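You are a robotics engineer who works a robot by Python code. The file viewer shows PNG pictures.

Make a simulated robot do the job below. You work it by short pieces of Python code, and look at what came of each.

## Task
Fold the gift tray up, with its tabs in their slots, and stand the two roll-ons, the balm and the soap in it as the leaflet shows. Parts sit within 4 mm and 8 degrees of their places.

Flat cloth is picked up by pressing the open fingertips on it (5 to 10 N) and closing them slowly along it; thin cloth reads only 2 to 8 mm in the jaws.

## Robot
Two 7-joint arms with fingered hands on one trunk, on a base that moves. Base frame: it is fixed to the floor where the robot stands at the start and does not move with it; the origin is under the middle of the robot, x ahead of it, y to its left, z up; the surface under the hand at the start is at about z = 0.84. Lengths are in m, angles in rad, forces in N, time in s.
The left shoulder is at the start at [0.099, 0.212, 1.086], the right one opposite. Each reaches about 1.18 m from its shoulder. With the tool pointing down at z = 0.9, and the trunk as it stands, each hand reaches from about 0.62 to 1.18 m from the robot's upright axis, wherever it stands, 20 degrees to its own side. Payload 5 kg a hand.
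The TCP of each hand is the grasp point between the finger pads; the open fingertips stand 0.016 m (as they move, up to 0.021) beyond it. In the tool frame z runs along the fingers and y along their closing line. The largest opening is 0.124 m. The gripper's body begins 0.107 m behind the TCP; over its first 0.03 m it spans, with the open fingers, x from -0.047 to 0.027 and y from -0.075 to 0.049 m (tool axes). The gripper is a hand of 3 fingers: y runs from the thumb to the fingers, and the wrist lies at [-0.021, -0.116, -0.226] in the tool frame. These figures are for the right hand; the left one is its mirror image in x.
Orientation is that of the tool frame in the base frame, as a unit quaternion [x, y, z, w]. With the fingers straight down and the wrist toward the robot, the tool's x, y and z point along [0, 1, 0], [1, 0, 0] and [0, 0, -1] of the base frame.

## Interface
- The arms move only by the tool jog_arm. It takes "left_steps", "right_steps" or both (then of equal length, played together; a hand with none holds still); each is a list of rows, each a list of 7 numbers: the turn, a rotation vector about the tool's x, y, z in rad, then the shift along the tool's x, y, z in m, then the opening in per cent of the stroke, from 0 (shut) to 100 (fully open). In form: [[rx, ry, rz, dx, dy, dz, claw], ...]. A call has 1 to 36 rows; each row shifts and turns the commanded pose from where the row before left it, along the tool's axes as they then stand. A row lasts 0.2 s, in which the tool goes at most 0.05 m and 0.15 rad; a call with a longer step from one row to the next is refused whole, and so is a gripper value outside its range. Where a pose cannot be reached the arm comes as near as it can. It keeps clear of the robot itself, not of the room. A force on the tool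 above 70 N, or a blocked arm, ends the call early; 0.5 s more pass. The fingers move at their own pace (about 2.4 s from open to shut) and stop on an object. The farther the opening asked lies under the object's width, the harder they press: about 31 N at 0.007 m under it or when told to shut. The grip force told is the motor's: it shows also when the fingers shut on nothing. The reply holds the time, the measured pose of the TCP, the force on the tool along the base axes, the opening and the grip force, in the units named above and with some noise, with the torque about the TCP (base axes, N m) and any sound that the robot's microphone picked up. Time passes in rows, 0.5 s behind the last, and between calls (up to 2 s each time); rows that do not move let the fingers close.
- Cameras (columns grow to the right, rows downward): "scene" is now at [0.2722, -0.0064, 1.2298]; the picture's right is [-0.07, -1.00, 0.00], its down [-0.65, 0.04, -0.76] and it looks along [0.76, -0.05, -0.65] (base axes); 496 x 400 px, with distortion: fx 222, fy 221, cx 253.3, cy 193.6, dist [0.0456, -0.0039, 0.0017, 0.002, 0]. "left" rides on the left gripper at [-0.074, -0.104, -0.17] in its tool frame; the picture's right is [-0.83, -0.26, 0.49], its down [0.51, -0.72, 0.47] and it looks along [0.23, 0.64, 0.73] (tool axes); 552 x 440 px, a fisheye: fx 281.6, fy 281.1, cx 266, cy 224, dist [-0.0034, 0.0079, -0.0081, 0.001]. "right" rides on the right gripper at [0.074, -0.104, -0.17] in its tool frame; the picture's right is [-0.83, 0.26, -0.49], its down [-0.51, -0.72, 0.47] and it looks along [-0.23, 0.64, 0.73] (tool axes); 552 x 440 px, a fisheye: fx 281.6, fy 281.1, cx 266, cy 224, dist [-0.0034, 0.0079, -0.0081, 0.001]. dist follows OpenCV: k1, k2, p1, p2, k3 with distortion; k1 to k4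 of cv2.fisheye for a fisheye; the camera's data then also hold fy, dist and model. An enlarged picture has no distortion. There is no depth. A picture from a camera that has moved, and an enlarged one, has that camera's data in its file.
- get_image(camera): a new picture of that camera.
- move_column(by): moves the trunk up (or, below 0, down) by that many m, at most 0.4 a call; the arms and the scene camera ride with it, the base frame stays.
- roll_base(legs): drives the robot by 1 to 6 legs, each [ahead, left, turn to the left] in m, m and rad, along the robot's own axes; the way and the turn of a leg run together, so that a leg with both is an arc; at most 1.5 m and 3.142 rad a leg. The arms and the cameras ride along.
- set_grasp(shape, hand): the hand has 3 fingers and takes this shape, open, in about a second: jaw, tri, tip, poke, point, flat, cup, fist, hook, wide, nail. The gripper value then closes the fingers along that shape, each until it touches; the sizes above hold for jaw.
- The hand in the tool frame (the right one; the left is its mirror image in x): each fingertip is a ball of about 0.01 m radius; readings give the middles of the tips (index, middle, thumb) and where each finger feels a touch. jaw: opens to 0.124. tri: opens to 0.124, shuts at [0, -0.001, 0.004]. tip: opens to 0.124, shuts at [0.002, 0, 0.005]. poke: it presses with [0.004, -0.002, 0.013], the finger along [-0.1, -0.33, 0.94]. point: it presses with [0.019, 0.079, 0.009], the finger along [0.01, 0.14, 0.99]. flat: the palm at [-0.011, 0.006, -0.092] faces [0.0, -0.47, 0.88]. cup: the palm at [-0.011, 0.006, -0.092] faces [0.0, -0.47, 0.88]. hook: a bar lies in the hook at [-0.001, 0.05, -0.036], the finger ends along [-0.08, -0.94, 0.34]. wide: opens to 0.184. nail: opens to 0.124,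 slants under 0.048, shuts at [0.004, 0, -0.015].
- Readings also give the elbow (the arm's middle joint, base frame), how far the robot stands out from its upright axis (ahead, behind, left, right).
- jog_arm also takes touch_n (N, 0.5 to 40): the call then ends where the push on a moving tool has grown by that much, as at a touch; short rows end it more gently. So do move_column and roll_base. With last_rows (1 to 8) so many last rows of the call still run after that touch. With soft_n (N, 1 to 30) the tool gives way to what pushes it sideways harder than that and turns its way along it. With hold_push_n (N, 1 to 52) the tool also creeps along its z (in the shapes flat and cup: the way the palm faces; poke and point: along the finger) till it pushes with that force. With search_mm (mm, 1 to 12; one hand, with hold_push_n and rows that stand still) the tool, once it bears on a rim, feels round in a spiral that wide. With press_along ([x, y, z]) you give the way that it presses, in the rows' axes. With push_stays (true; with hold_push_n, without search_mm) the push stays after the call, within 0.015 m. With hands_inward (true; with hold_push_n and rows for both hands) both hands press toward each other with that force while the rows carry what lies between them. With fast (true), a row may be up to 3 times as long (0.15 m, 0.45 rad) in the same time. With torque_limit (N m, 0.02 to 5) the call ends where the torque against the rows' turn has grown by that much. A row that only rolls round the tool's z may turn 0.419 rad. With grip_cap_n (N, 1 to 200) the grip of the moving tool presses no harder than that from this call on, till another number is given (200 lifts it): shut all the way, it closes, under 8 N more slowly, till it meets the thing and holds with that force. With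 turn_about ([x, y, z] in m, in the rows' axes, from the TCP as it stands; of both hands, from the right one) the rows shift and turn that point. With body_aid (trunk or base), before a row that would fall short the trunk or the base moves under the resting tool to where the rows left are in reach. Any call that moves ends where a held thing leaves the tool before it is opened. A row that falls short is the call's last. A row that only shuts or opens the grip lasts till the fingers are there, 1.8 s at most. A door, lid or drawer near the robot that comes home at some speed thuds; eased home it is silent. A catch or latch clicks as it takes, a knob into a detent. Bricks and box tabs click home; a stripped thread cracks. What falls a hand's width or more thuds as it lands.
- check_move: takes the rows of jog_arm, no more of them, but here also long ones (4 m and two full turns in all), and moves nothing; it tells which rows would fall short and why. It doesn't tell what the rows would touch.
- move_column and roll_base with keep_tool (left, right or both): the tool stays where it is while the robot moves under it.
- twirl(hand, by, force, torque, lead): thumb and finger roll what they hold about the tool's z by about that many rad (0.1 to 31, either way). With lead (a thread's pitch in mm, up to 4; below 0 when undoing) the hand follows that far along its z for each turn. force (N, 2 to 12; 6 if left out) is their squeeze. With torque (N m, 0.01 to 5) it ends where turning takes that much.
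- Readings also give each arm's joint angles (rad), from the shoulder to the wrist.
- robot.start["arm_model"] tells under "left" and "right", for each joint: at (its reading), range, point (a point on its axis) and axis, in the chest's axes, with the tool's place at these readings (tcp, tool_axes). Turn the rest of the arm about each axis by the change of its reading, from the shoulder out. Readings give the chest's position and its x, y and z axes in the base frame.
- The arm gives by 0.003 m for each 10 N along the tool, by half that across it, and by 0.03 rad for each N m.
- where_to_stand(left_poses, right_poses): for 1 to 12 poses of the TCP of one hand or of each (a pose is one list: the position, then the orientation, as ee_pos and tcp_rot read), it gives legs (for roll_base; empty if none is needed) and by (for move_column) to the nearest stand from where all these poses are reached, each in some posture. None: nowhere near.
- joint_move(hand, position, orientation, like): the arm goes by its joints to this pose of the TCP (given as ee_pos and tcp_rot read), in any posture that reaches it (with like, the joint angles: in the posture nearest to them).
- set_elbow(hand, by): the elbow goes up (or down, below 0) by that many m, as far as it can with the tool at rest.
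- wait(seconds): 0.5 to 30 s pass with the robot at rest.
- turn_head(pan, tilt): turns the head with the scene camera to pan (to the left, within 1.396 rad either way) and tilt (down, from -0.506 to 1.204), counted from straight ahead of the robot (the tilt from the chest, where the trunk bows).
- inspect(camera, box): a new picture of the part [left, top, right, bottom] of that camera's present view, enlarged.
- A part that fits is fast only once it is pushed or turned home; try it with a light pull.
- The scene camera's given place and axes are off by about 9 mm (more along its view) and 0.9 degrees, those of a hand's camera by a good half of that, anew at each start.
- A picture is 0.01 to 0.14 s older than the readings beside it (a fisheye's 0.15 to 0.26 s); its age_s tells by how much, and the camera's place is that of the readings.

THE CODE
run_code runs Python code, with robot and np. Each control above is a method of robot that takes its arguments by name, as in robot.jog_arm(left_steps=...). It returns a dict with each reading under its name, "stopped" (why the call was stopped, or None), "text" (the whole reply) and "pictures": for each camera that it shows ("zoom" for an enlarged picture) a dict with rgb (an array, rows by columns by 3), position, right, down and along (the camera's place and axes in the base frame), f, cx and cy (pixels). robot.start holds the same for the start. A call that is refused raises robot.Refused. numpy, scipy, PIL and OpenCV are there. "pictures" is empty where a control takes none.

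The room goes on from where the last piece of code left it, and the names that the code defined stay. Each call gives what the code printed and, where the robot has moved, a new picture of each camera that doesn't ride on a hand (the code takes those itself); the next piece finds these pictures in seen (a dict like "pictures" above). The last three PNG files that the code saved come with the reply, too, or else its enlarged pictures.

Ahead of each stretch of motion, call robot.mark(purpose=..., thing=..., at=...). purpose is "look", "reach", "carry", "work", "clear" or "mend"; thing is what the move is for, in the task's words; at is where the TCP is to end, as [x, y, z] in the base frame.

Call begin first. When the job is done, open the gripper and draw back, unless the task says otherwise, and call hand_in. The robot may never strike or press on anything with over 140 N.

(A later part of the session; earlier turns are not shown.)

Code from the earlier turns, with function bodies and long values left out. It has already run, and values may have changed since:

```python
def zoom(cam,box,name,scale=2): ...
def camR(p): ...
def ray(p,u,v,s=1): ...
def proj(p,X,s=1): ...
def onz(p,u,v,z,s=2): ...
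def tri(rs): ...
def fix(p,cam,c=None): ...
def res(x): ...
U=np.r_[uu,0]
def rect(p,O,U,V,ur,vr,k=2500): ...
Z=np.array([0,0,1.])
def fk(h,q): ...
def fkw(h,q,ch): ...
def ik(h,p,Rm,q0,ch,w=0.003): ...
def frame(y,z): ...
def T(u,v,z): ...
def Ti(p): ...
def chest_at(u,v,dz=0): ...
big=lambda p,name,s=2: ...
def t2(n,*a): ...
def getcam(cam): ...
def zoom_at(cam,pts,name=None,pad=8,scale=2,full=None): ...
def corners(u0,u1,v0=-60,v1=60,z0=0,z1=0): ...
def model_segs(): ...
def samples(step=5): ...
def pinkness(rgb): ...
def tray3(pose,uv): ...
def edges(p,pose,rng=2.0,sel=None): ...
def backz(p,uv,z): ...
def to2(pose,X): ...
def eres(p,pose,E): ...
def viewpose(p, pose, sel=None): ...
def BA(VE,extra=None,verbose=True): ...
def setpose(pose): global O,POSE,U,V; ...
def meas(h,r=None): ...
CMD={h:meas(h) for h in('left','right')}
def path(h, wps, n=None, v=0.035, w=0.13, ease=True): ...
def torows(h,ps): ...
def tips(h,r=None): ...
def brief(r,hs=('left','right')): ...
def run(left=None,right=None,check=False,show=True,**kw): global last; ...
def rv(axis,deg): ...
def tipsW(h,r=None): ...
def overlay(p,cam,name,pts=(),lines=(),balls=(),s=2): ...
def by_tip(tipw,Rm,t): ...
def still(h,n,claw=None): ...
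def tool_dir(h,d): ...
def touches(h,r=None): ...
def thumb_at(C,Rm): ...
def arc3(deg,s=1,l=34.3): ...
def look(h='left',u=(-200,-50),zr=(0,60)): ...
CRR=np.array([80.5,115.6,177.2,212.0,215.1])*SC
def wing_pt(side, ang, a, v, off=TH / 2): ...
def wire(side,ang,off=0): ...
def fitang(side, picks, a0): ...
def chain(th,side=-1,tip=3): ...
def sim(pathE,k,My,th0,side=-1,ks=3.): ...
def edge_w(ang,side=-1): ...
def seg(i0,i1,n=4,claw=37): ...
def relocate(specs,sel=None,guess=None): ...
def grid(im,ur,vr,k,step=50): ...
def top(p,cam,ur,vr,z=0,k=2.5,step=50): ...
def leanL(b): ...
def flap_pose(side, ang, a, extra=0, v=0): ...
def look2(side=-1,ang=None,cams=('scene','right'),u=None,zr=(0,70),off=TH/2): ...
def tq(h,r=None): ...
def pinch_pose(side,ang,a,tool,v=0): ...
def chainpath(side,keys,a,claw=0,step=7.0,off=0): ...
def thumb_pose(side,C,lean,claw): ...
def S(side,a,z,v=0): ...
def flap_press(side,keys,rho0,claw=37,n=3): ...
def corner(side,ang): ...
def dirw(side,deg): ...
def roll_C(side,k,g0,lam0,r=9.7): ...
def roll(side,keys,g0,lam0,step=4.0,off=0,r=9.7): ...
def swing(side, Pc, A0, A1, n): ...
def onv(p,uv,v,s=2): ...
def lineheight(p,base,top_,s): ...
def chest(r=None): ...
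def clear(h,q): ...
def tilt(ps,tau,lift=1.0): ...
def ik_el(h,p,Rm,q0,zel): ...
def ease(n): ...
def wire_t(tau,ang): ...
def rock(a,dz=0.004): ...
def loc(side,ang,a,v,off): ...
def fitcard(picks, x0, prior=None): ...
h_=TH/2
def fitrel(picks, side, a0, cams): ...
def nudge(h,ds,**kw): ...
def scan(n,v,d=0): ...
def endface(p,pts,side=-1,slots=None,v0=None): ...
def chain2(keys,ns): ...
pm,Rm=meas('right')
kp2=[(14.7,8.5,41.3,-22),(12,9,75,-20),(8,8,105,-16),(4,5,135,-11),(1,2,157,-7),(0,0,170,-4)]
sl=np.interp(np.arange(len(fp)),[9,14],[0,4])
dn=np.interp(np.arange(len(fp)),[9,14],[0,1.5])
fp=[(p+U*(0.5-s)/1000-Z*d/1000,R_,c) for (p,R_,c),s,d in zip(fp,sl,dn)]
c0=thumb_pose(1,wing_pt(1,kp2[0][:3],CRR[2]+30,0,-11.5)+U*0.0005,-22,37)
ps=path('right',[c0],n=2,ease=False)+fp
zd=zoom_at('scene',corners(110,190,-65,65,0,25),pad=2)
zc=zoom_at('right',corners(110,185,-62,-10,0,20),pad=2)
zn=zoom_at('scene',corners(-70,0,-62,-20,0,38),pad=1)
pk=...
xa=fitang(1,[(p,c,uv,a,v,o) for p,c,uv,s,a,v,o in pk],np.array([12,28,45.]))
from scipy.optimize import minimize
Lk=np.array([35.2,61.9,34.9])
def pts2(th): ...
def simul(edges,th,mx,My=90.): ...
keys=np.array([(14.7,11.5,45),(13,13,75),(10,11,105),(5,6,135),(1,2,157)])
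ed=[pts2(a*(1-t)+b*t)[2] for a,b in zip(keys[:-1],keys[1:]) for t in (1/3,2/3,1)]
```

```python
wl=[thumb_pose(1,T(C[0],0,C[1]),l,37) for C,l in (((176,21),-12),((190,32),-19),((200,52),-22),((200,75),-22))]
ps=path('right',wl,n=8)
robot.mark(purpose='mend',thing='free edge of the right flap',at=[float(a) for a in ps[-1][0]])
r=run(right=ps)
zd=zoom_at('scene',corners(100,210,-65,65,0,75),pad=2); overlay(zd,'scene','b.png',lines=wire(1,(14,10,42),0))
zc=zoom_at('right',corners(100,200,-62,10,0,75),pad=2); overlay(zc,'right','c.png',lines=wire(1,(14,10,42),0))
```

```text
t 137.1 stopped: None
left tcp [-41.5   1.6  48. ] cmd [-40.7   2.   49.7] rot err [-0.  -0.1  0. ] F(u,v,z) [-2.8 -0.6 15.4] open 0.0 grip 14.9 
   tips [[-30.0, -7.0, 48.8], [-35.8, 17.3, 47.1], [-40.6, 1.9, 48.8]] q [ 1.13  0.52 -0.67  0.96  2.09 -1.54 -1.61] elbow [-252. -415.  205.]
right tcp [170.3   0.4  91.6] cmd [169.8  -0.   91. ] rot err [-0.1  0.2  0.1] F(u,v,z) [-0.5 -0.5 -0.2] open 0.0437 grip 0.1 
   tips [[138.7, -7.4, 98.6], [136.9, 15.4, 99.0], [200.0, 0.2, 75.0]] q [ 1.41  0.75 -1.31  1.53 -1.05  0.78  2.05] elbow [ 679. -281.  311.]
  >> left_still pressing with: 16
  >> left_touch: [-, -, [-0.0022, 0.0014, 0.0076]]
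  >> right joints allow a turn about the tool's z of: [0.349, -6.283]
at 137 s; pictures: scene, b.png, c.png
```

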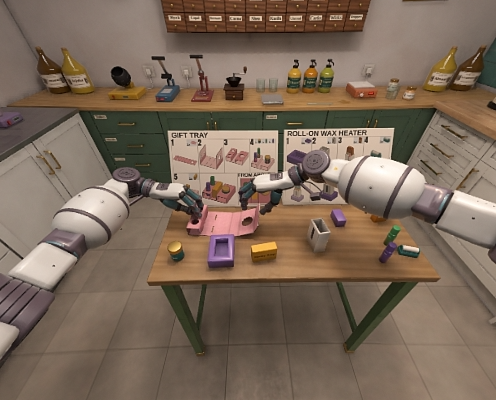

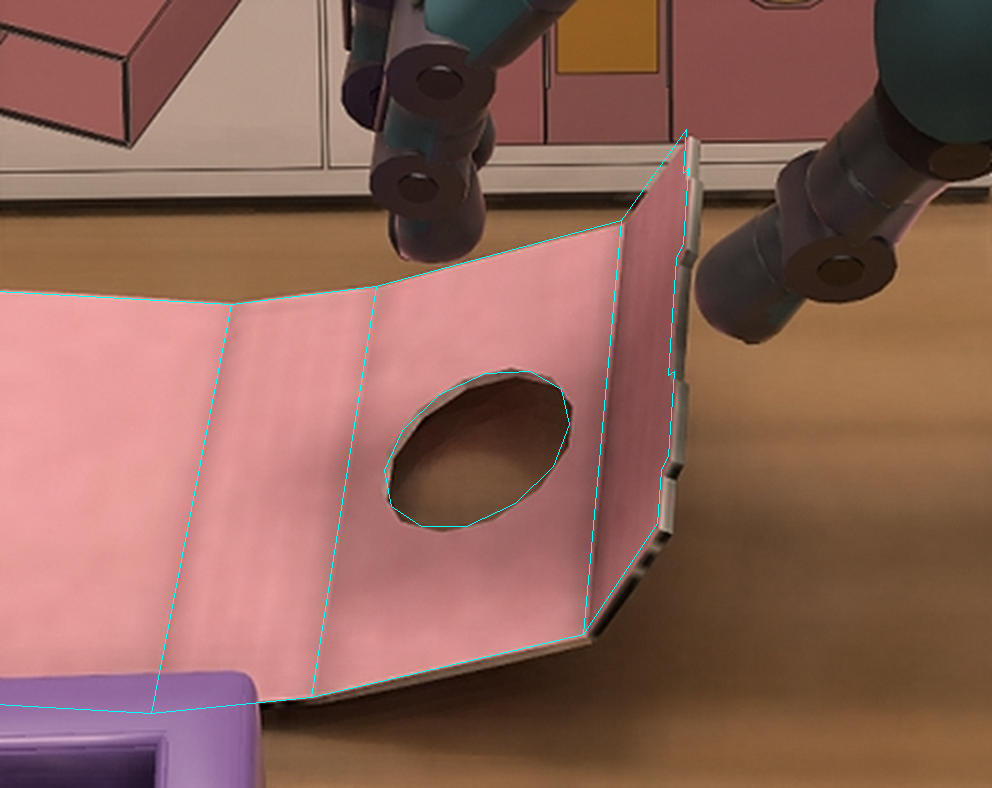

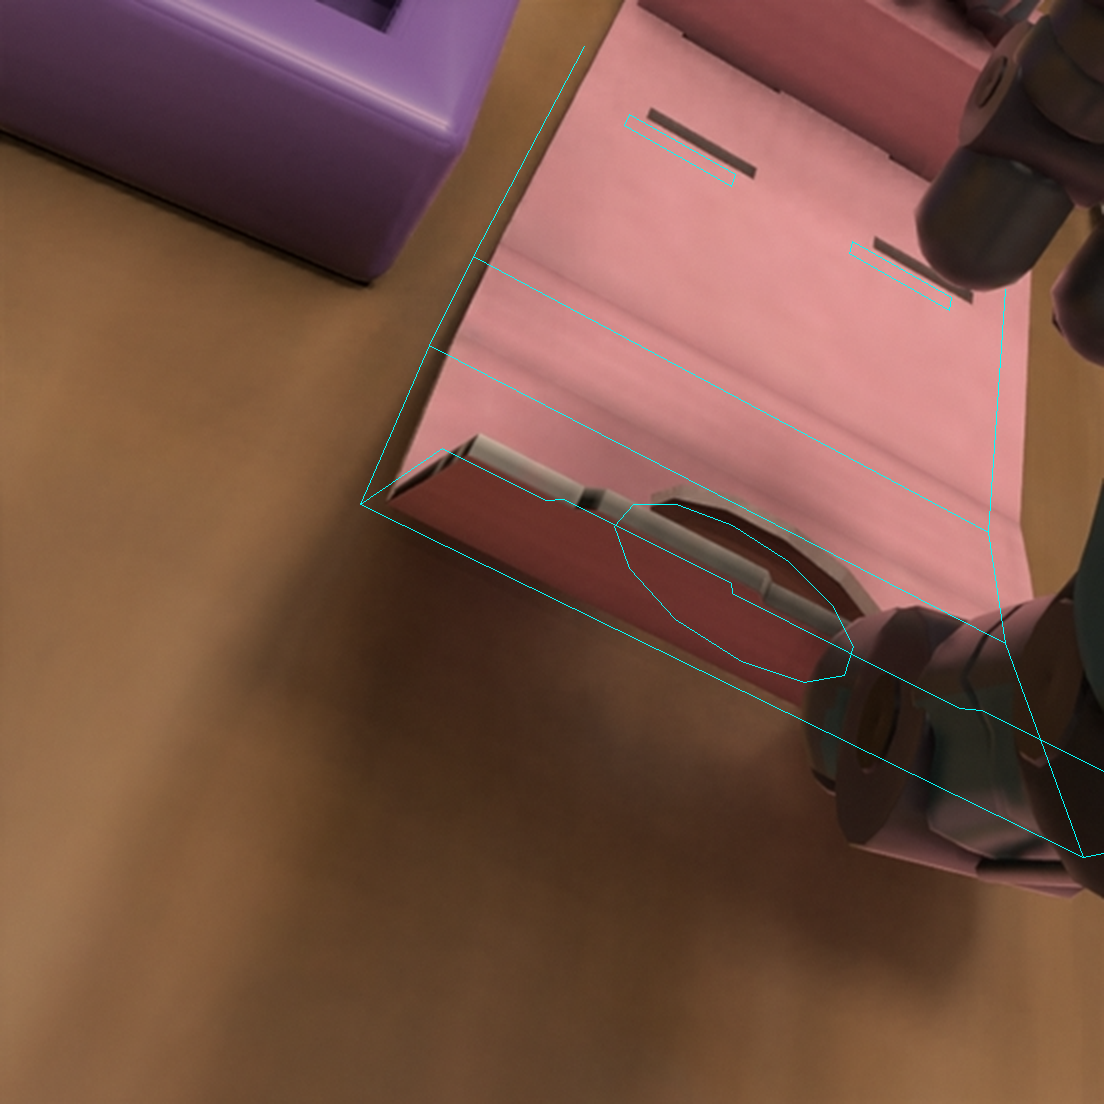

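```python
def edge_C(k,g0,lam0):
    fd=sum(k[:3]); g=g0+k[3]-lam0
    if fd-90<=g: return wing_pt(1,k[:3],CRR[3],0,0)+0.011*dirw(1,g)
    rr=np.interp(fd,[148,170],[11,13.2]); return wing_pt(1,k[:3],CRR[3]-10*np.radians(fd-90-g),0,-rr)
ke=np.array([(13.5,10,41,-22),(13,13,75,-20),(10,11,105,-16),(5,6,135,-11),(1,2,157,-7),(0,0,169,-4)])
ps=[thumb_pose(1,edge_C(ke[0],38,-22)+U*0.001+0.003*dirw(1,38),-22,37)]
for a,b,n in zip(ke[:-1],ke[1:],(4,3,3,3,2)):
    for t in np.arange(1,n+1)/n:
        k=a*(1-t)+b*t; ps.append(thumb_pose(1,edge_C(k,38,-22)+U*0.0005,k[3],37))
for a in ps: print(Ti(a[0]+a[1]@np.array([0,-(a[2]*0.00062+0.011),0.0035])).round(1))
robot.mark(purpose='work',thing='right flap, creased right over',at=[float(a) for a in ps[-1][0]])
r=run(right=ps)
print(touches('right'))
zd=zoom_at('scene',corners(110,190,-65,65,0,25),pad=2); overlay(zd,'scene','b.png',lines=wire(1,(0,0,169),0))
zc=zoom_at('right',corners(110,185,-62,-10,0,20),pad=2); overlay(zc,'right','c.png',lines=wire(1,(0,0,169),0))
```

```text
[198.8   0.   71.9]
[190.5  -0.   72.6]
[184.7   0.   74.4]
[178.8  -0.   75.3]
[173.   -0.   75.2]
[168.8   0.   71.9]
[164.8   0.   67.8]
[161.1   0.   63. ]
[159.1  -0.   56.3]
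[157.1   0.   49.1]
[155.3  -0.   41.7]
[154.3   0.   36.1]
[153.3   0.   30.6]
[152.4   0.   25.1]
[151.4   0.   21.4]
[150.5   0.   17.6]
t 140.8 stopped: None
left tcp [-42.1   3.2  47.1] cmd [-40.7   2.   49.7] rot err [-0.  -0.1  0. ] F(u,v,z) [-2.5 -1.  16. ] open 0.0 grip 15.6 
   tips [[-30.5, -5.4, 47.9], [-36.3, 18.9, 46.2], [-41.2, 3.5, 47.9]] q [ 1.13  0.52 -0.67  0.96  2.09 -1.54 -1.61] elbow [-252. -415.  205.]
right tcp [117.   -1.6  22.2] cmd [116.9   0.   23.5] rot err [-0.   0.3  0.2] F(u,v,z) [-0.3  0.7 -0.3] open 0.0437 grip 0.1 
   tips [[84.8, -9.5, 19.1], [82.9, 13.3, 18.9], [150.4, -1.8, 15.7]] q [ 1.55  0.57 -1.56  1.44 -1.34  0.8   2.36] elbow [ 599. -226.  338.]
  >> left_still pressing with: 16
  >> left_touch: [-, -, [-0.0022, 0.0019, 0.0075]]
  >> right_touch: [-, -, [0.0004, -0.0486, -0.0052]]
  >> right joints allow a turn about the tool's z of: [0.349, -6.109]
[None, None, [165.8, -1.9, 24.2]]
at 141 s; pictures: scene, b.png, c.png
```

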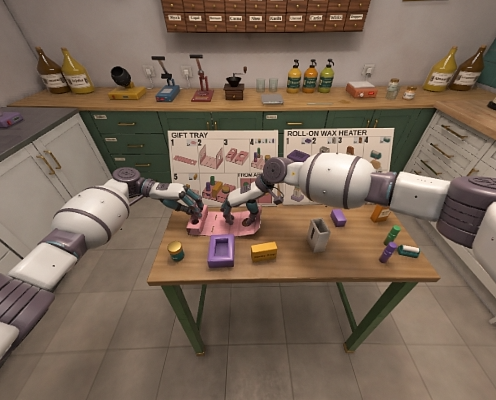

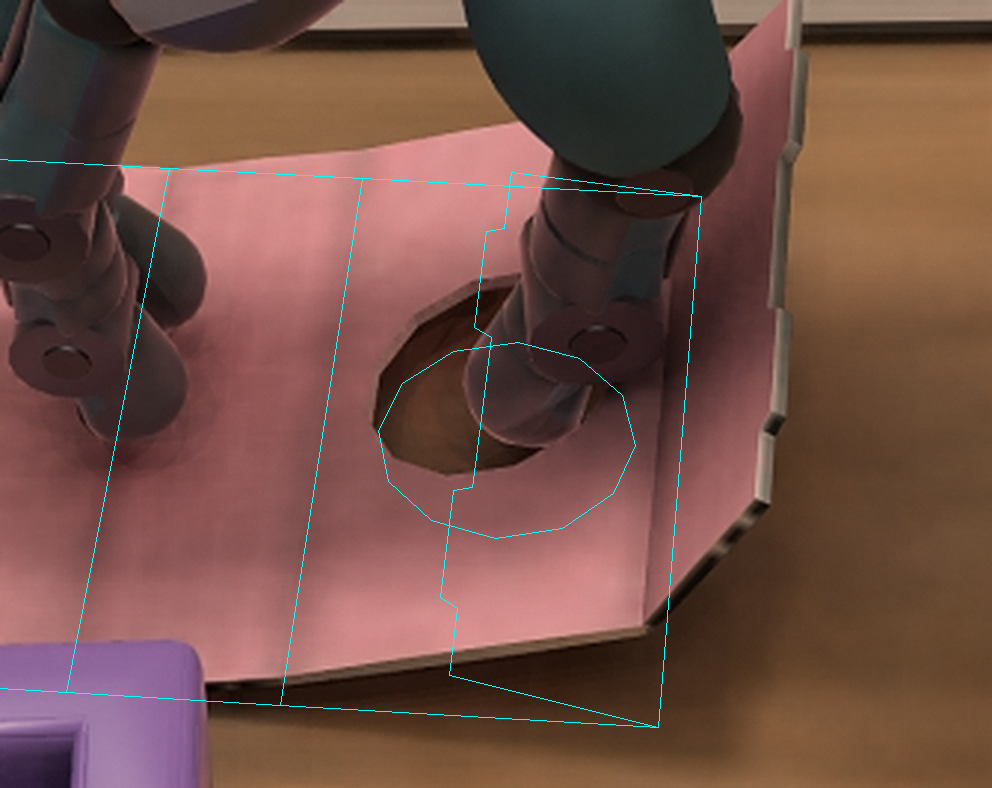

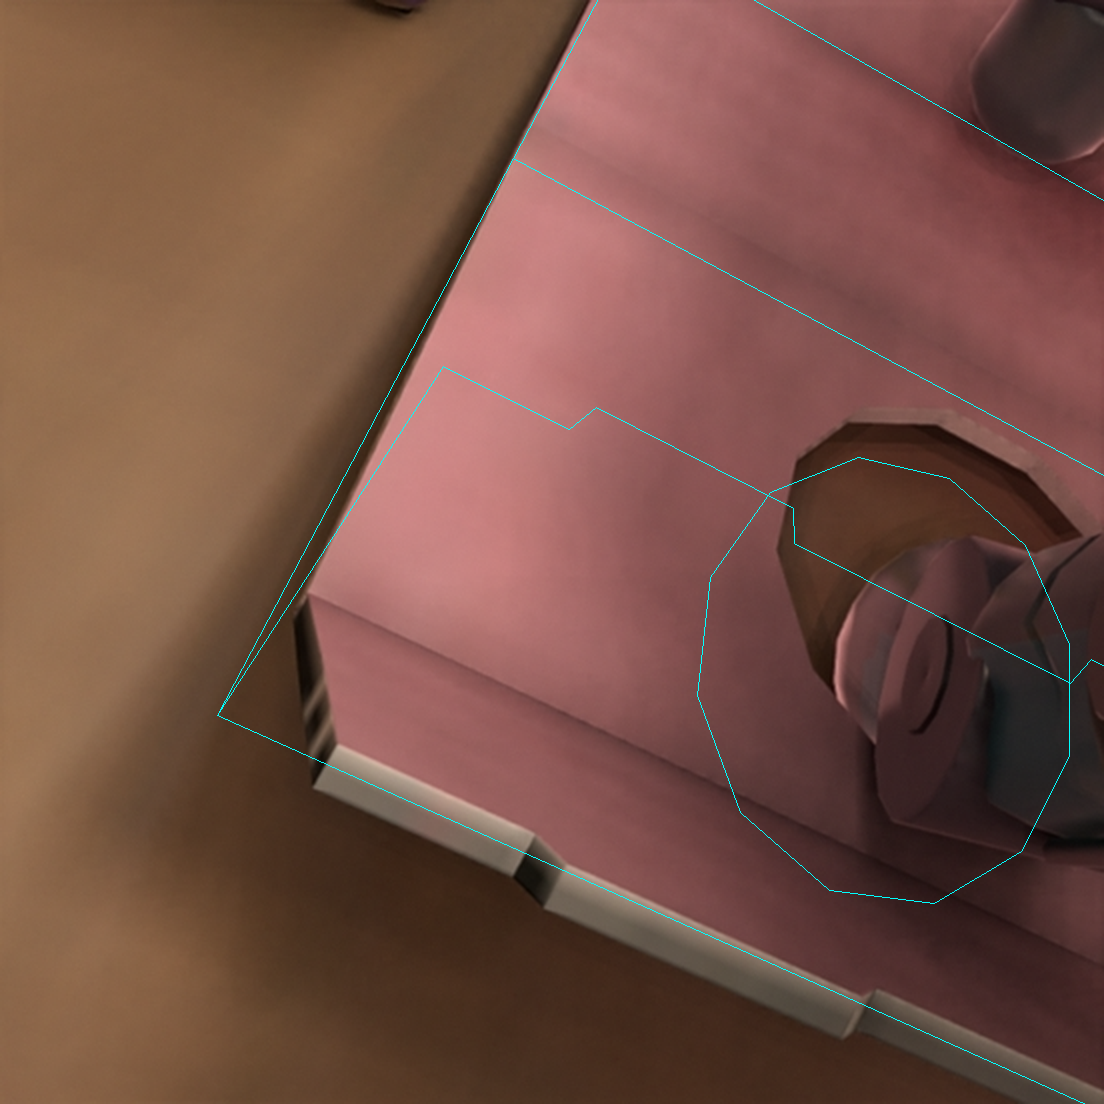

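```python
wl=[thumb_pose(1,T(C[0],0,C[1]),l,37) for C,l in (((152,45),-10),((163,76),-17),((186,86),-22),((203,78),-22),((203,67.5),-22))]
ps=path('right',wl,n=10)+[wl[-1]]
robot.mark(purpose='mend',thing='free edge of the right flap',at=[float(a) for a in ps[-1][0]])
r=run(right=ps)
zd=zoom_at('scene',corners(150,210,-65,65,25,75),pad=2); overlay(zd,'scene','b.png',lines=wire(1,(13.5,10,41),0),balls=[tipsW('right')[2]])
zc=zoom_at('right',corners(150,200,-62,10,25,75),pad=2); overlay(zc,'right','c.png',lines=wire(1,(13.5,10,41),0),balls=[tipsW('right')[2]])
zb=zoom_at('left',corners(150,210,-62,20,25,80),pad=2); overlay(zb,'left','a.png',lines=wire(1,(13.5,10,41),0),balls=[tipsW('right')[2]])
```

```text
t 143.2 stopped: None
left tcp [-42.1   3.2  46.9] cmd [-40.7   2.   49.7] rot err [0. 0. 0.] F(u,v,z) [-2.1 -0.7 15.6] open 0.0 grip 14.6 
   tips [[-30.5, -5.4, 47.7], [-36.3, 18.9, 45.9], [-41.2, 3.5, 47.7]] q [ 1.13  0.52 -0.67  0.96  2.09 -1.54 -1.61] elbow [-252. -415.  205.]
right tcp [173.    0.2  83.3] cmd [172.8   0.   83.5] rot err [-0.3  0.2  0.1] F(u,v,z) [ 0.6 -0.5  0. ] open 0.0447 grip 0.0 
   tips [[141.4, -7.7, 90.1], [139.7, 15.2, 90.6], [202.9, -0.0, 66.8]] q [ 1.4   0.75 -1.3   1.52 -1.05  0.79  2.03] elbow [ 679. -283.  304.]
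  >> left_still pressing with: 16
  >> left_touch: [-, -, [-0.0024, 0.002, 0.007]]
  >> right joints allow a turn about the tool's z of: [0.349, -6.283]
at 143 s; pictures: scene, b.png, c.png, a.png
```

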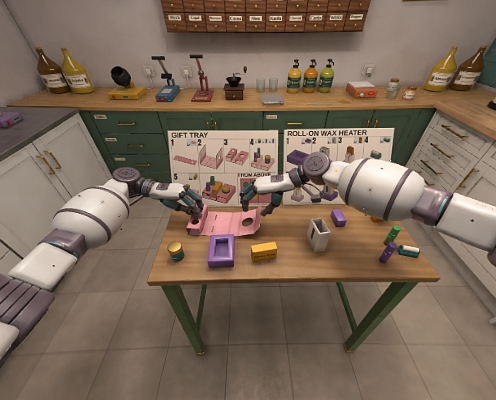

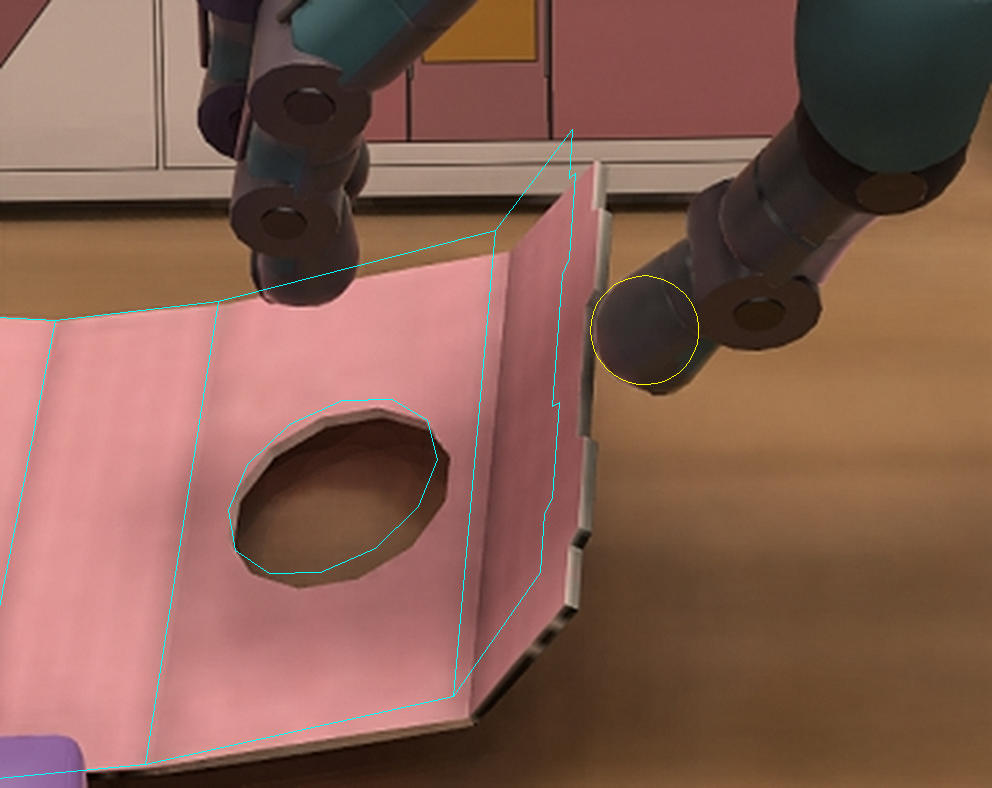

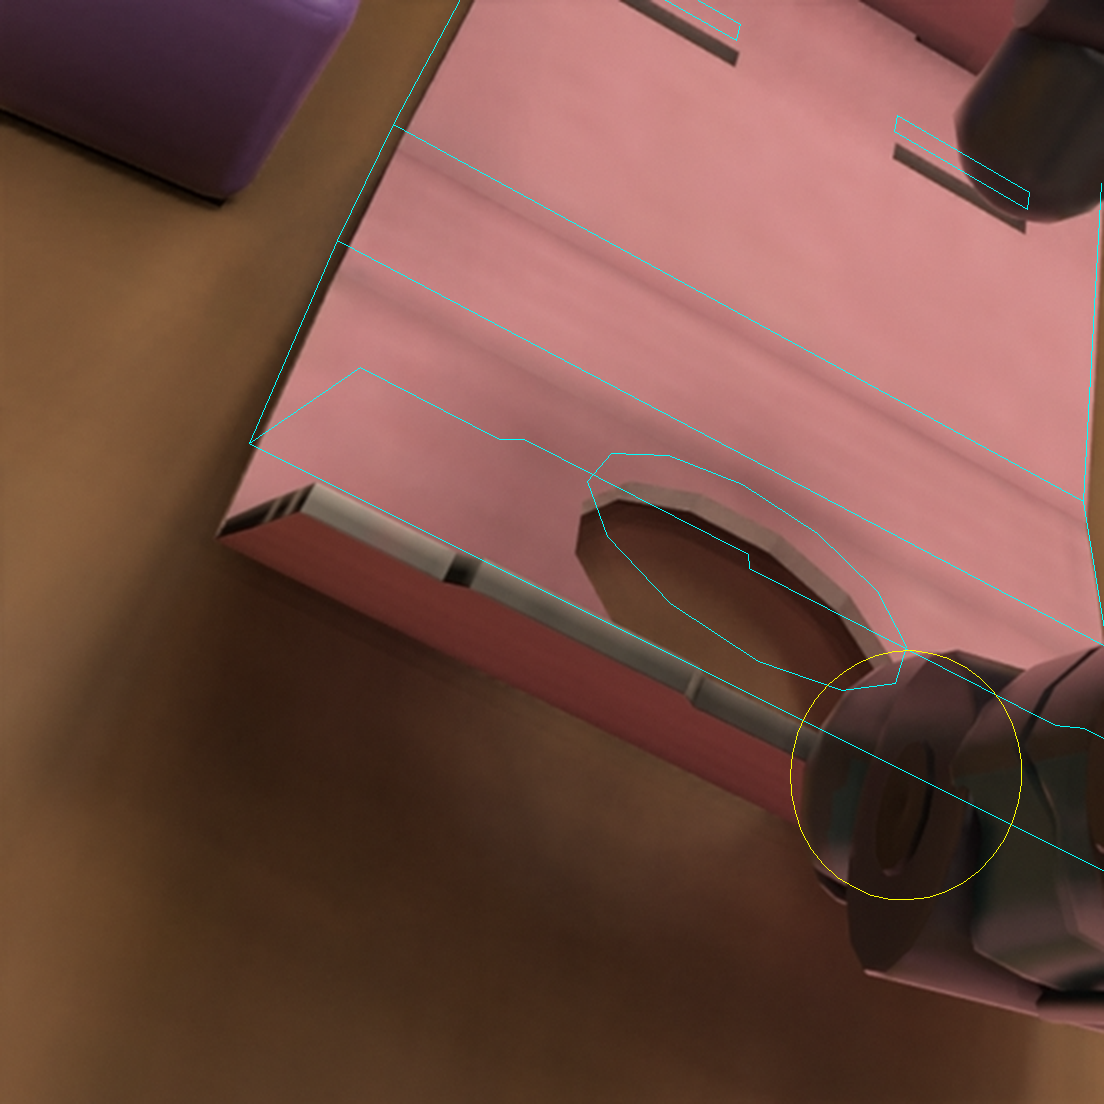

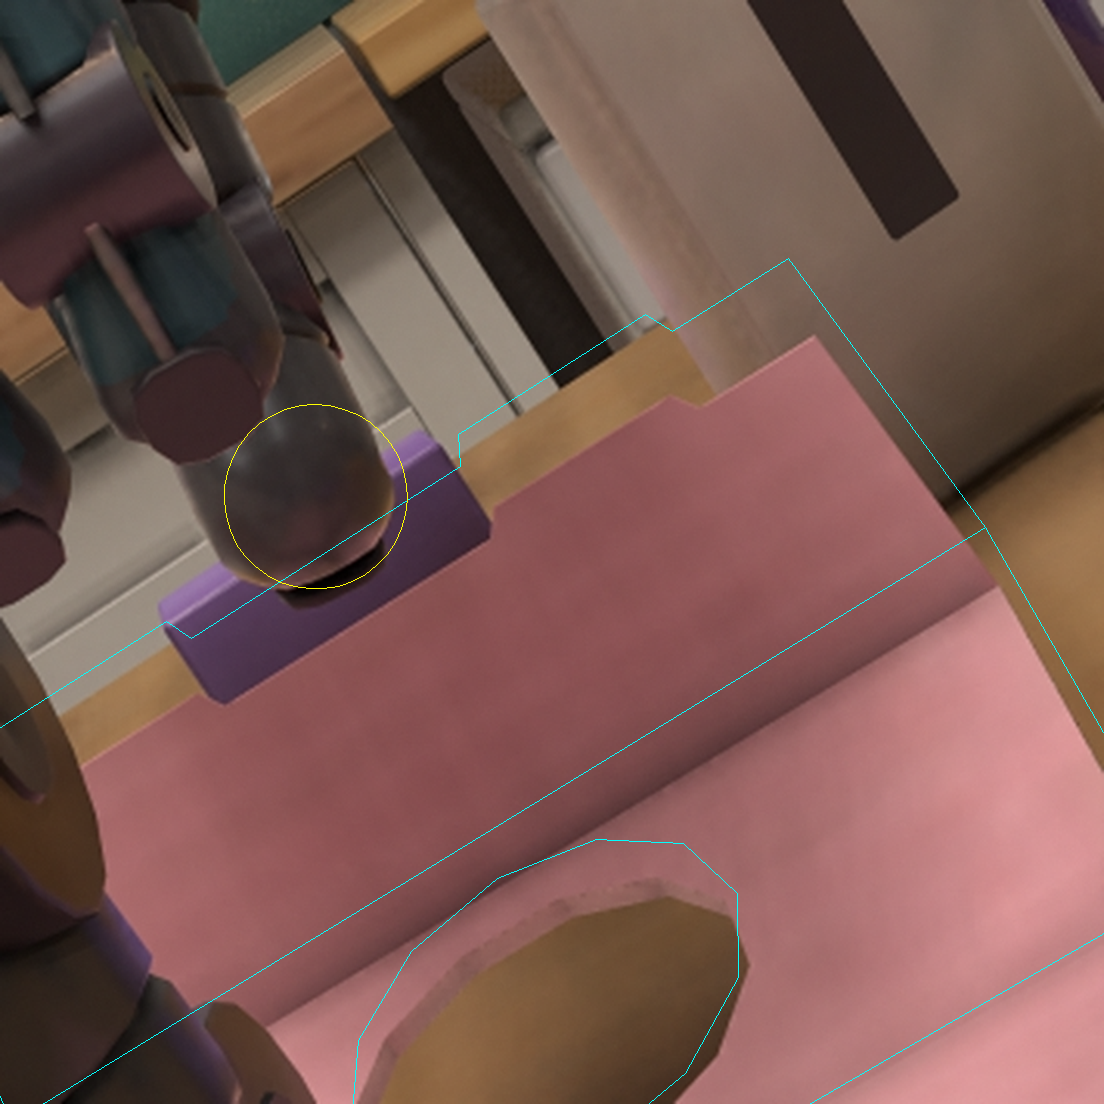

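```python
pk=[(zd,'scene',(473,722),1,CRR[2],-59.7,0),(zd,'scene',(571,611),1,CRR[3],-56.8,0),(zd,'scene',(599,163),1,CRR[3],56.8,0),(zd,'scene',(509,251),1,CRR[2],59.7,h_/2),(zd,'scene',(341,494),1,147.7,0,h_/2),(zd,'scene',(54,321),1,CRR[0],59.7,h_),
(zb,'left',(814,336),1,CRR[3],-56.8,h_),(zb,'left',(998,587),1,CRR[2],-59.7,h_/2),(zb,'left',(670,396),1,CRR[4],-41.5,h_),(zb,'left',(493,511),1,CRR[4],-18.5,h_),(zb,'left',(196,694),1,CRR[4],18.5,h_)]
xa=fitang(1,[(p,c,uv,a,v,o) for p,c,uv,s,a,v,o in pk],np.array([11,6,41.]))
print(Ti(corner(1,xa)).round(1),Ti(wing_pt(1,xa,CRR[3],0,0)).round(1))
# edge against thumb, seen by the scene camera alone
q=fix(zd,'scene'); print(onv(q,(571,611),-56.8-0.3).round(1),onv(q,(599,163),56.8-0.3).round(1),onv(q,(473,722),-60).round(1))
print(Ti(tri([ray(q,571,611,2),ray(fix(zb,'left'),814,336,2)])[0]).round(1))
```

```text
angles [16.6 -2.9 47. ] res [ -4.   4.  -4.  -2.  -3.   2.  -1.   7.  -4.   1.   1.  -4.  16. -13.  23.  -3.  19. -17.  11. -14.  19. -14.]
[174.6  -0.   23.6] [191.7  -0.   54.1]
[192.4 -57.1  53.8] [192.2  56.5  54.9] [175.4 -60.   25.2]
[192.4 -55.5  53.5]
at 143 s; pictures: none, as the robot has not moved
```

```python
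def edge_C(k,g0,lam0,r=10.6):
    fd=sum(k[:3]); g=g0+k[3]-lam0
    if fd-90<=g: return wing_pt(1,k[:3],CRR[3],0,0)+r/1000*dirw(1,g)
    rr=np.interp(fd,[135,170],[r,14.5]); return wing_pt(1,k[:3],CRR[3]-10*np.radians(fd-90-g),0,-rr)
ke=np.array([(11.3,6.4,42,-22),(11,10,72,-21),(9,10,92,-20)])
ps=[thumb_pose(1,T(205.5,0,62),-22,37),thumb_pose(1,T(204,0,58.6),-22,37)]
for a,b,n in zip(ke[:-1],ke[1:],(4,3)):
    for t in np.arange(1,n+1)/n:
        k=a*(1-t)+b*t; ps.append(thumb_pose(1,edge_C(k,22,-22)+U*0.0005,k[3],37))
for a in ps: print(Ti(a[0]+a[1]@np.array([0,-(a[2]*0.00062+0.011),0.0035])).round(1))
robot.mark(purpose='work',thing='right flap, creased right over',at=[float(a) for a in ps[-1][0]])
r=run(right=ps)
print(touches('right'))
zd=zoom_at('scene',corners(110,200,-65,65,0,70),pad=2); overlay(zd,'scene','b.png',lines=wire(1,ke[-1][:3],0),balls=[tipsW('right')[2]])
zc=zoom_at('right',corners(130,185,-62,10,15,65),pad=2); overlay(zc,'right','c.png',balls=[tipsW('right')[2]])
```

```text
[205.5  -0.   62. ]
[204.    0.   58.6]
[197.4  -0.   61.8]
[192.2  -0.   64.1]
[186.9   0.   65.8]
[181.5   0.   66.8]
[178.2   0.   65.4]
[174.9  -0.   63.6]
[171.7   0.   61.4]
t 145.4 stopped: None
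left tcp [-42.2   3.1  46.6] cmd [-40.7   2.   49.7] rot err [-0.  -0.1  0. ] F(u,v,z) [-3.  -0.6 15. ] open 0.0 grip 15.1 
   tips [[-30.0, -6.2, 48.2], [-36.5, 18.8, 45.7], [-41.4, 3.4, 47.4]] q [ 1.13  0.52 -0.67  0.96  2.09 -1.54 -1.61] elbow [-253. -415.  205.]
right tcp [142.4   0.1  75.9] cmd [141.    0.   76.3] rot err [-0.2  0.3  0.3] F(u,v,z) [1.9 0.6 2.3] open 0.0445 grip 0.1 
   tips [[110.6, -7.9, 81.7], [108.7, 15.0, 82.0], [172.8, -0.0, 60.5]] q [ 1.43  0.69 -1.35  1.5  -1.1   0.77  2.1 ] elbow [ 657. -267.  307.]
  >> left_still pressing with: 16
  >> left_touch: [-, -, [-0.0021, 0.0019, 0.0072]]
  >> right_touch: [-, -, [-0.0001, -0.0268, 0.0099]]
  >> right joints allow a turn about the tool's z of: [0.349, -6.283]
[None, None, [164.3, 0.2, 57.6]]
at 146 s; pictures: scene, b.png, c.png
```

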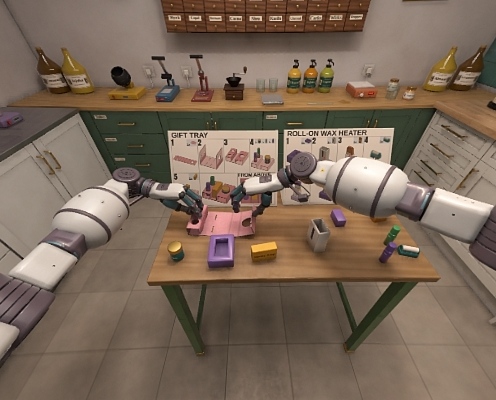

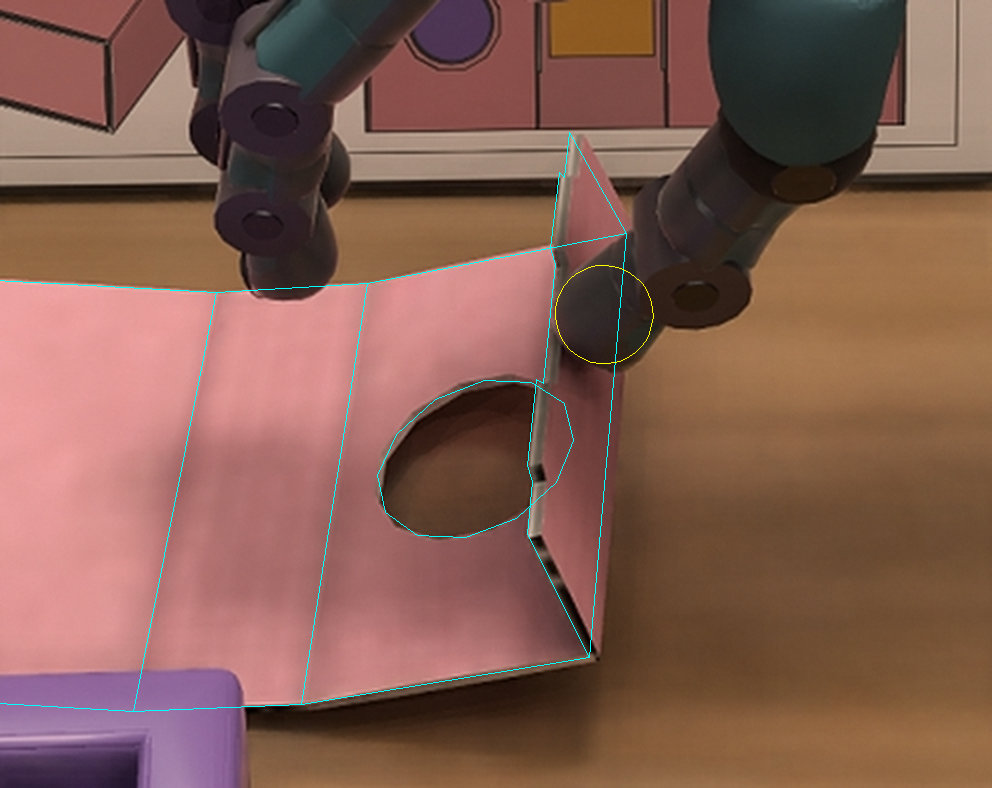

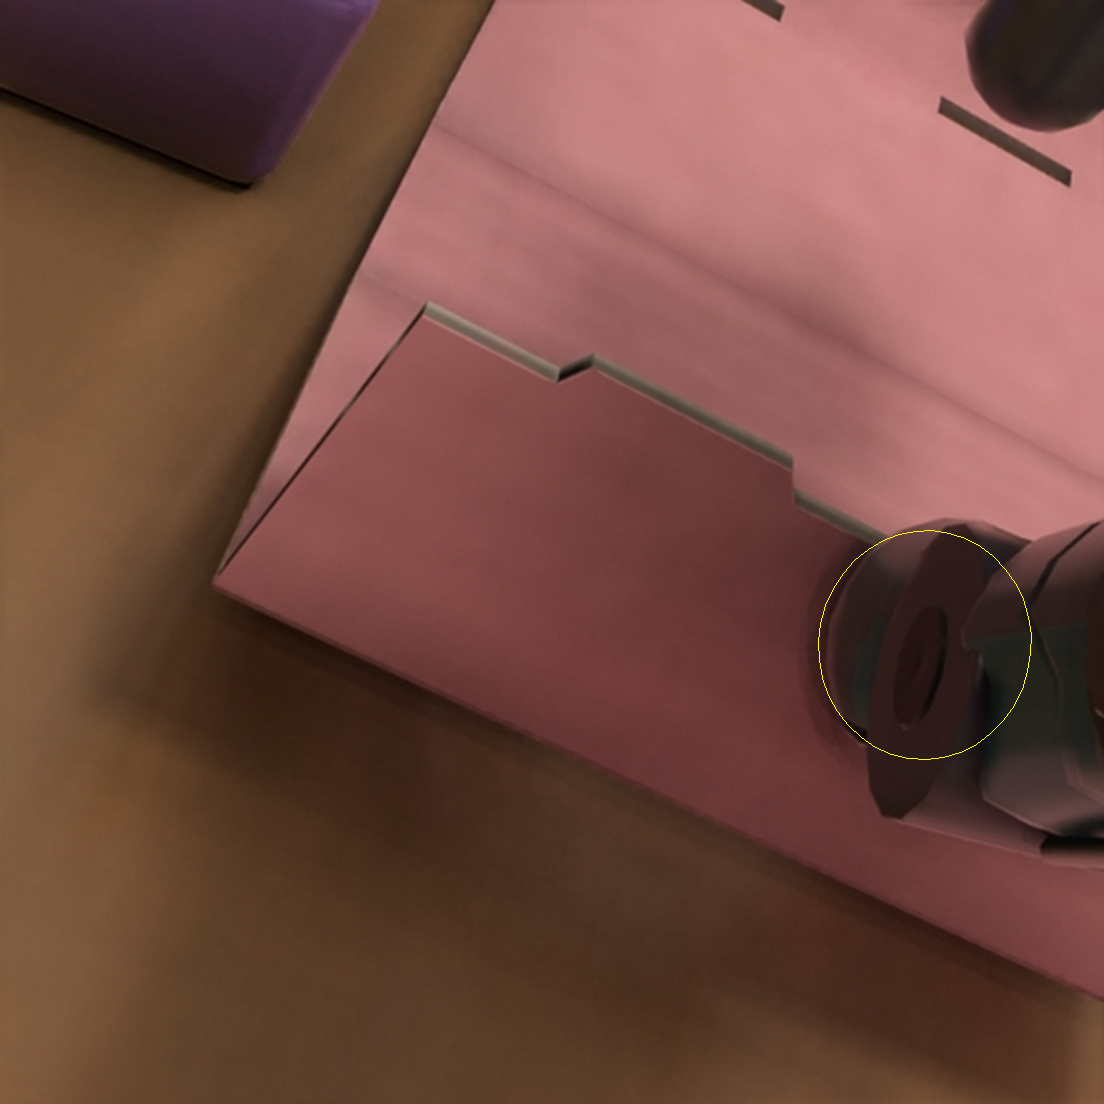

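```python
ke=np.array([(9,10,92,-20),(8,11,110,-19),(5,8,132,-17),(1,3,155,-15),(0,0,169,-14)])
ps=[]
for a,b,n in zip(ke[:-1],ke[1:],(2,2,3,3)):
    for t in np.arange(1,n+1)/n:
        k=a*(1-t)+b*t; ps.append(thumb_pose(1,edge_C(k,20,-22,r=10.3)+U*0.0005,k[3],37))
for a in ps: print(Ti(a[0]+a[1]@np.array([0,-(a[2]*0.00062+0.011),0.0035])).round(1))
r=run(right=ps)
print(touches('right'))
zd=zoom_at('scene',corners(110,190,-65,65,0,25),pad=2); overlay(zd,'scene','b.png',lines=wire(1,(0,0,169),0))
zc=zoom_at('right',corners(110,185,-62,-10,0,20),pad=2); overlay(zc,'right','c.png',lines=wire(1,(0,0,169),0))
zn=zoom_at('scene',corners(135,182,-62,-56,0,12),pad=1); big(zn,'a.png')
```

```text
[166.7   0.   58.5]
[162.4   0.   55.3]
[160.3  -0.   48.7]
[158.9   0.   42.3]
[158.4   0.   36.9]
[157.8   0.   31.5]
[157.2   0.   26. ]
[156.6   0.   23.3]
[156.1   0.   20.6]
[155.6   0.   17.9]
t 147.9 stopped: None
left tcp [-41.5   1.1  47.7] cmd [-40.7   2.   49.7] rot err [-0.  -0.1  0. ] F(u,v,z) [-1.8 -0.1 14.7] open 0.0 grip 15.2 
   tips [[-29.3, -8.2, 49.3], [-35.8, 16.8, 46.8], [-39.3, 1.4, 48.4]] q [ 1.13  0.52 -0.67  0.96  2.09 -1.54 -1.61] elbow [-253. -415.  205.]
right tcp [123.7   0.2  30.1] cmd [123.5  -0.   29.5] rot err [-0.3  0.1  0.1] F(u,v,z) [1.2 0.7 2.7] open 0.0435 grip 0.1 
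   tips [[91.5, -7.7, 32.5], [89.7, 15.2, 32.7], [152.9, 0.5, 18.9]] q [ 1.47  0.63 -1.46  1.45 -1.19  0.74  2.16] elbow [ 626. -248.  312.]
  >> left_still pressing with: 16
  >> left_touch: [-, -, [-0.0011, 0.0028, 0.0069]]
  >> right_touch: [-, -, [0.0051, -0.0369, 0.0159]]
  >> right joints allow a turn about the tool's z of: [0.349, -6.283]
[None, None, [155.8, -4.8, 5.9]]
at 148 s; pictures: scene, b.png, c.png, a.png
```

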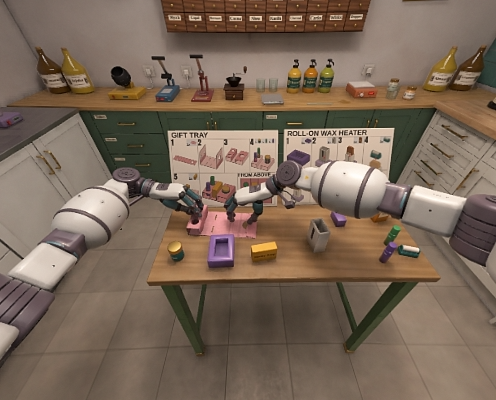

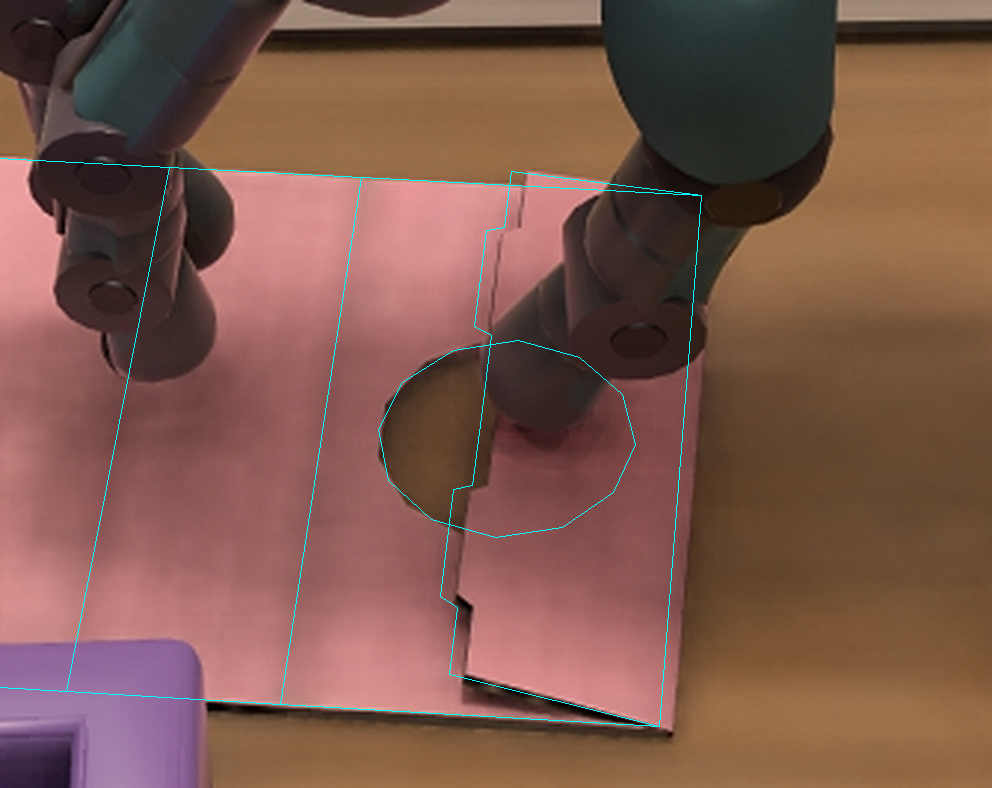

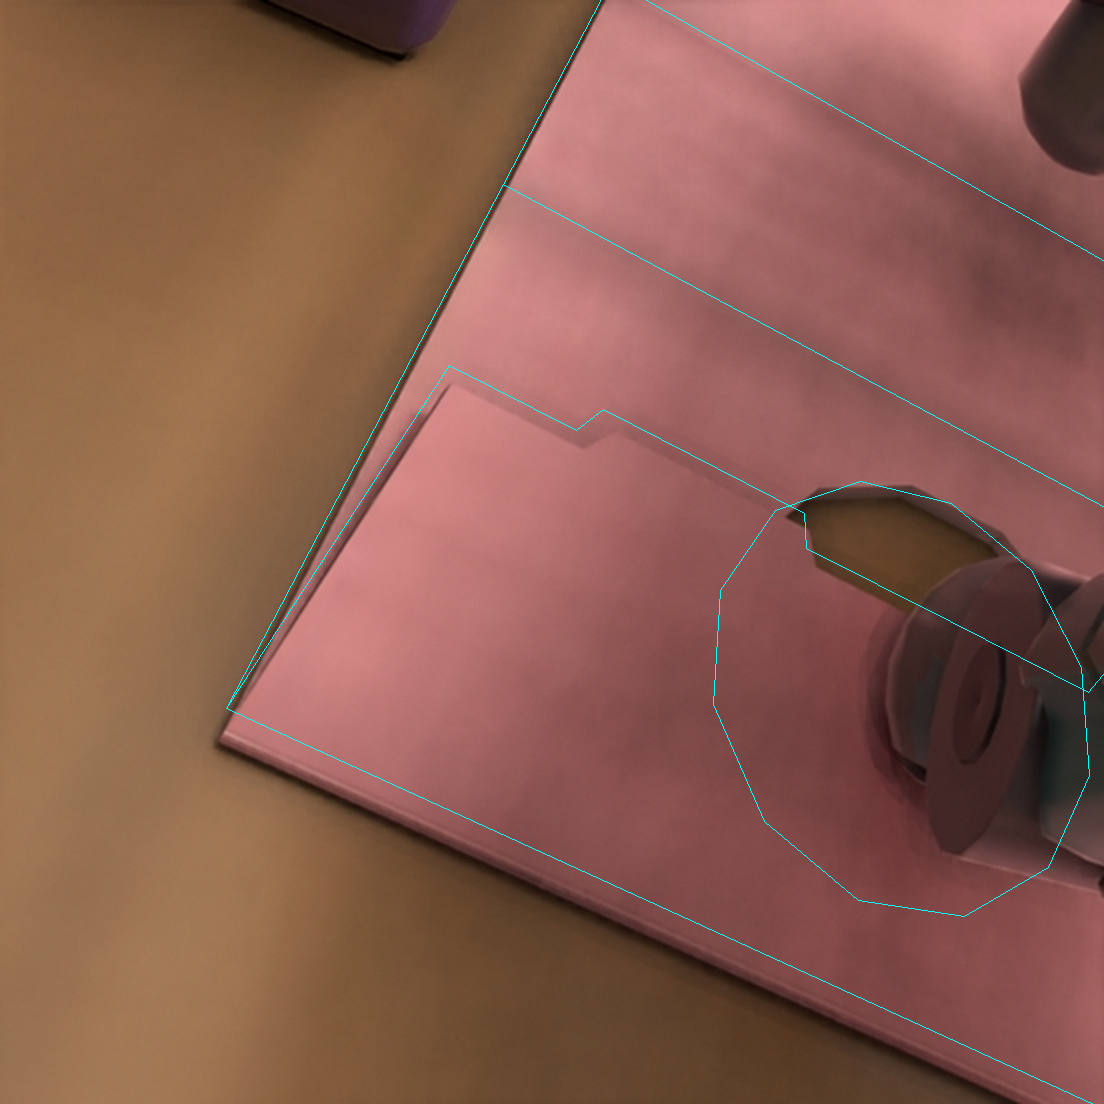

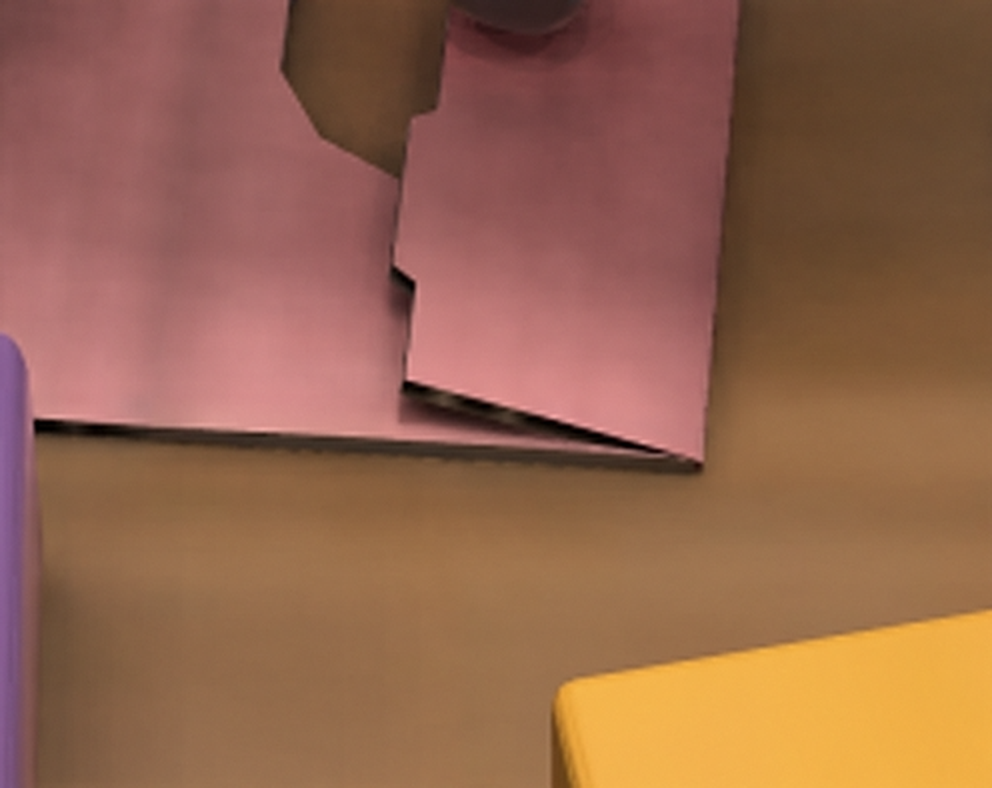

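```python
p0,R0=CMD['right']
ps=[(p0-Z*0.0015,R0,37),(p0-Z*0.003,R0,37),(p0-Z*0.003,R0,37),(p0-Z*0.003,R0,37)]
CMD['right']=ps[-1][:2]
wl=[thumb_pose(1,T(C[0],0,C[1]),l,37) for C,l in (((157.5,31),-16),((160,46),-18),((166,58),-20),((181,62),-22),((195,52),-23),((198,32),-24))]
ps+=path('right',wl,n=13)+[wl[-1]]
CMD['right']=(p0,R0)
r=run(right=ps)
zd=zoom_at('scene',corners(100,210,-65,65,0,70),pad=2); overlay(zd,'scene','b.png',lines=wire(1,(10,8,90),0),balls=[tipsW('right')[2]])
zb=zoom_at('left',corners(110,200,-62,20,0,70),pad=2); overlay(zb,'left','a.png',lines=wire(1,(10,8,90),0),balls=[tipsW('right')[2]])
zc=zoom_at('right',corners(100,190,-62,10,0,65),pad=2); overlay(zc,'right','c.png',lines=wire(1,(10,8,90),0),balls=[tipsW('right')[2]])
```

```text
t 152.1 stopped: None
left tcp [-41.6   1.2  47.3] cmd [-40.7   2.   49.7] rot err [-0.  -0.1  0. ] F(u,v,z) [-2.9 -1.1 14.8] open 0.0 grip 5.5 
   tips [[-27.8, -8.4, 48.8], [-34.6, 17.5, 47.8], [-39.3, 1.5, 48.0]] q [ 1.13  0.52 -0.67  0.96  2.09 -1.54 -1.61] elbow [-253. -415.  205.]
right tcp [168.7  -0.6  48.2] cmd [168.4   0.   49. ] rot err [-0.2  0.4 -0.1] F(u,v,z) [ 0.1 -0.2  0.4] open 0.0442 grip 0.0 
   tips [[137.4, -8.3, 56.2], [135.7, 14.6, 56.6], [198.0, -0.7, 31.1]] q [ 1.34  0.73 -1.3   1.48 -1.    0.76  1.93] elbow [ 672. -290.  285.]
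  >> left_still pressing with: 16
  >> left_touch: [-, -, [-0.0018, 0.0029, 0.008]]
  >> right joints allow a turn about the tool's z of: [0.524, -6.283]
at 152 s; pictures: scene, b.png, a.png, c.png
```

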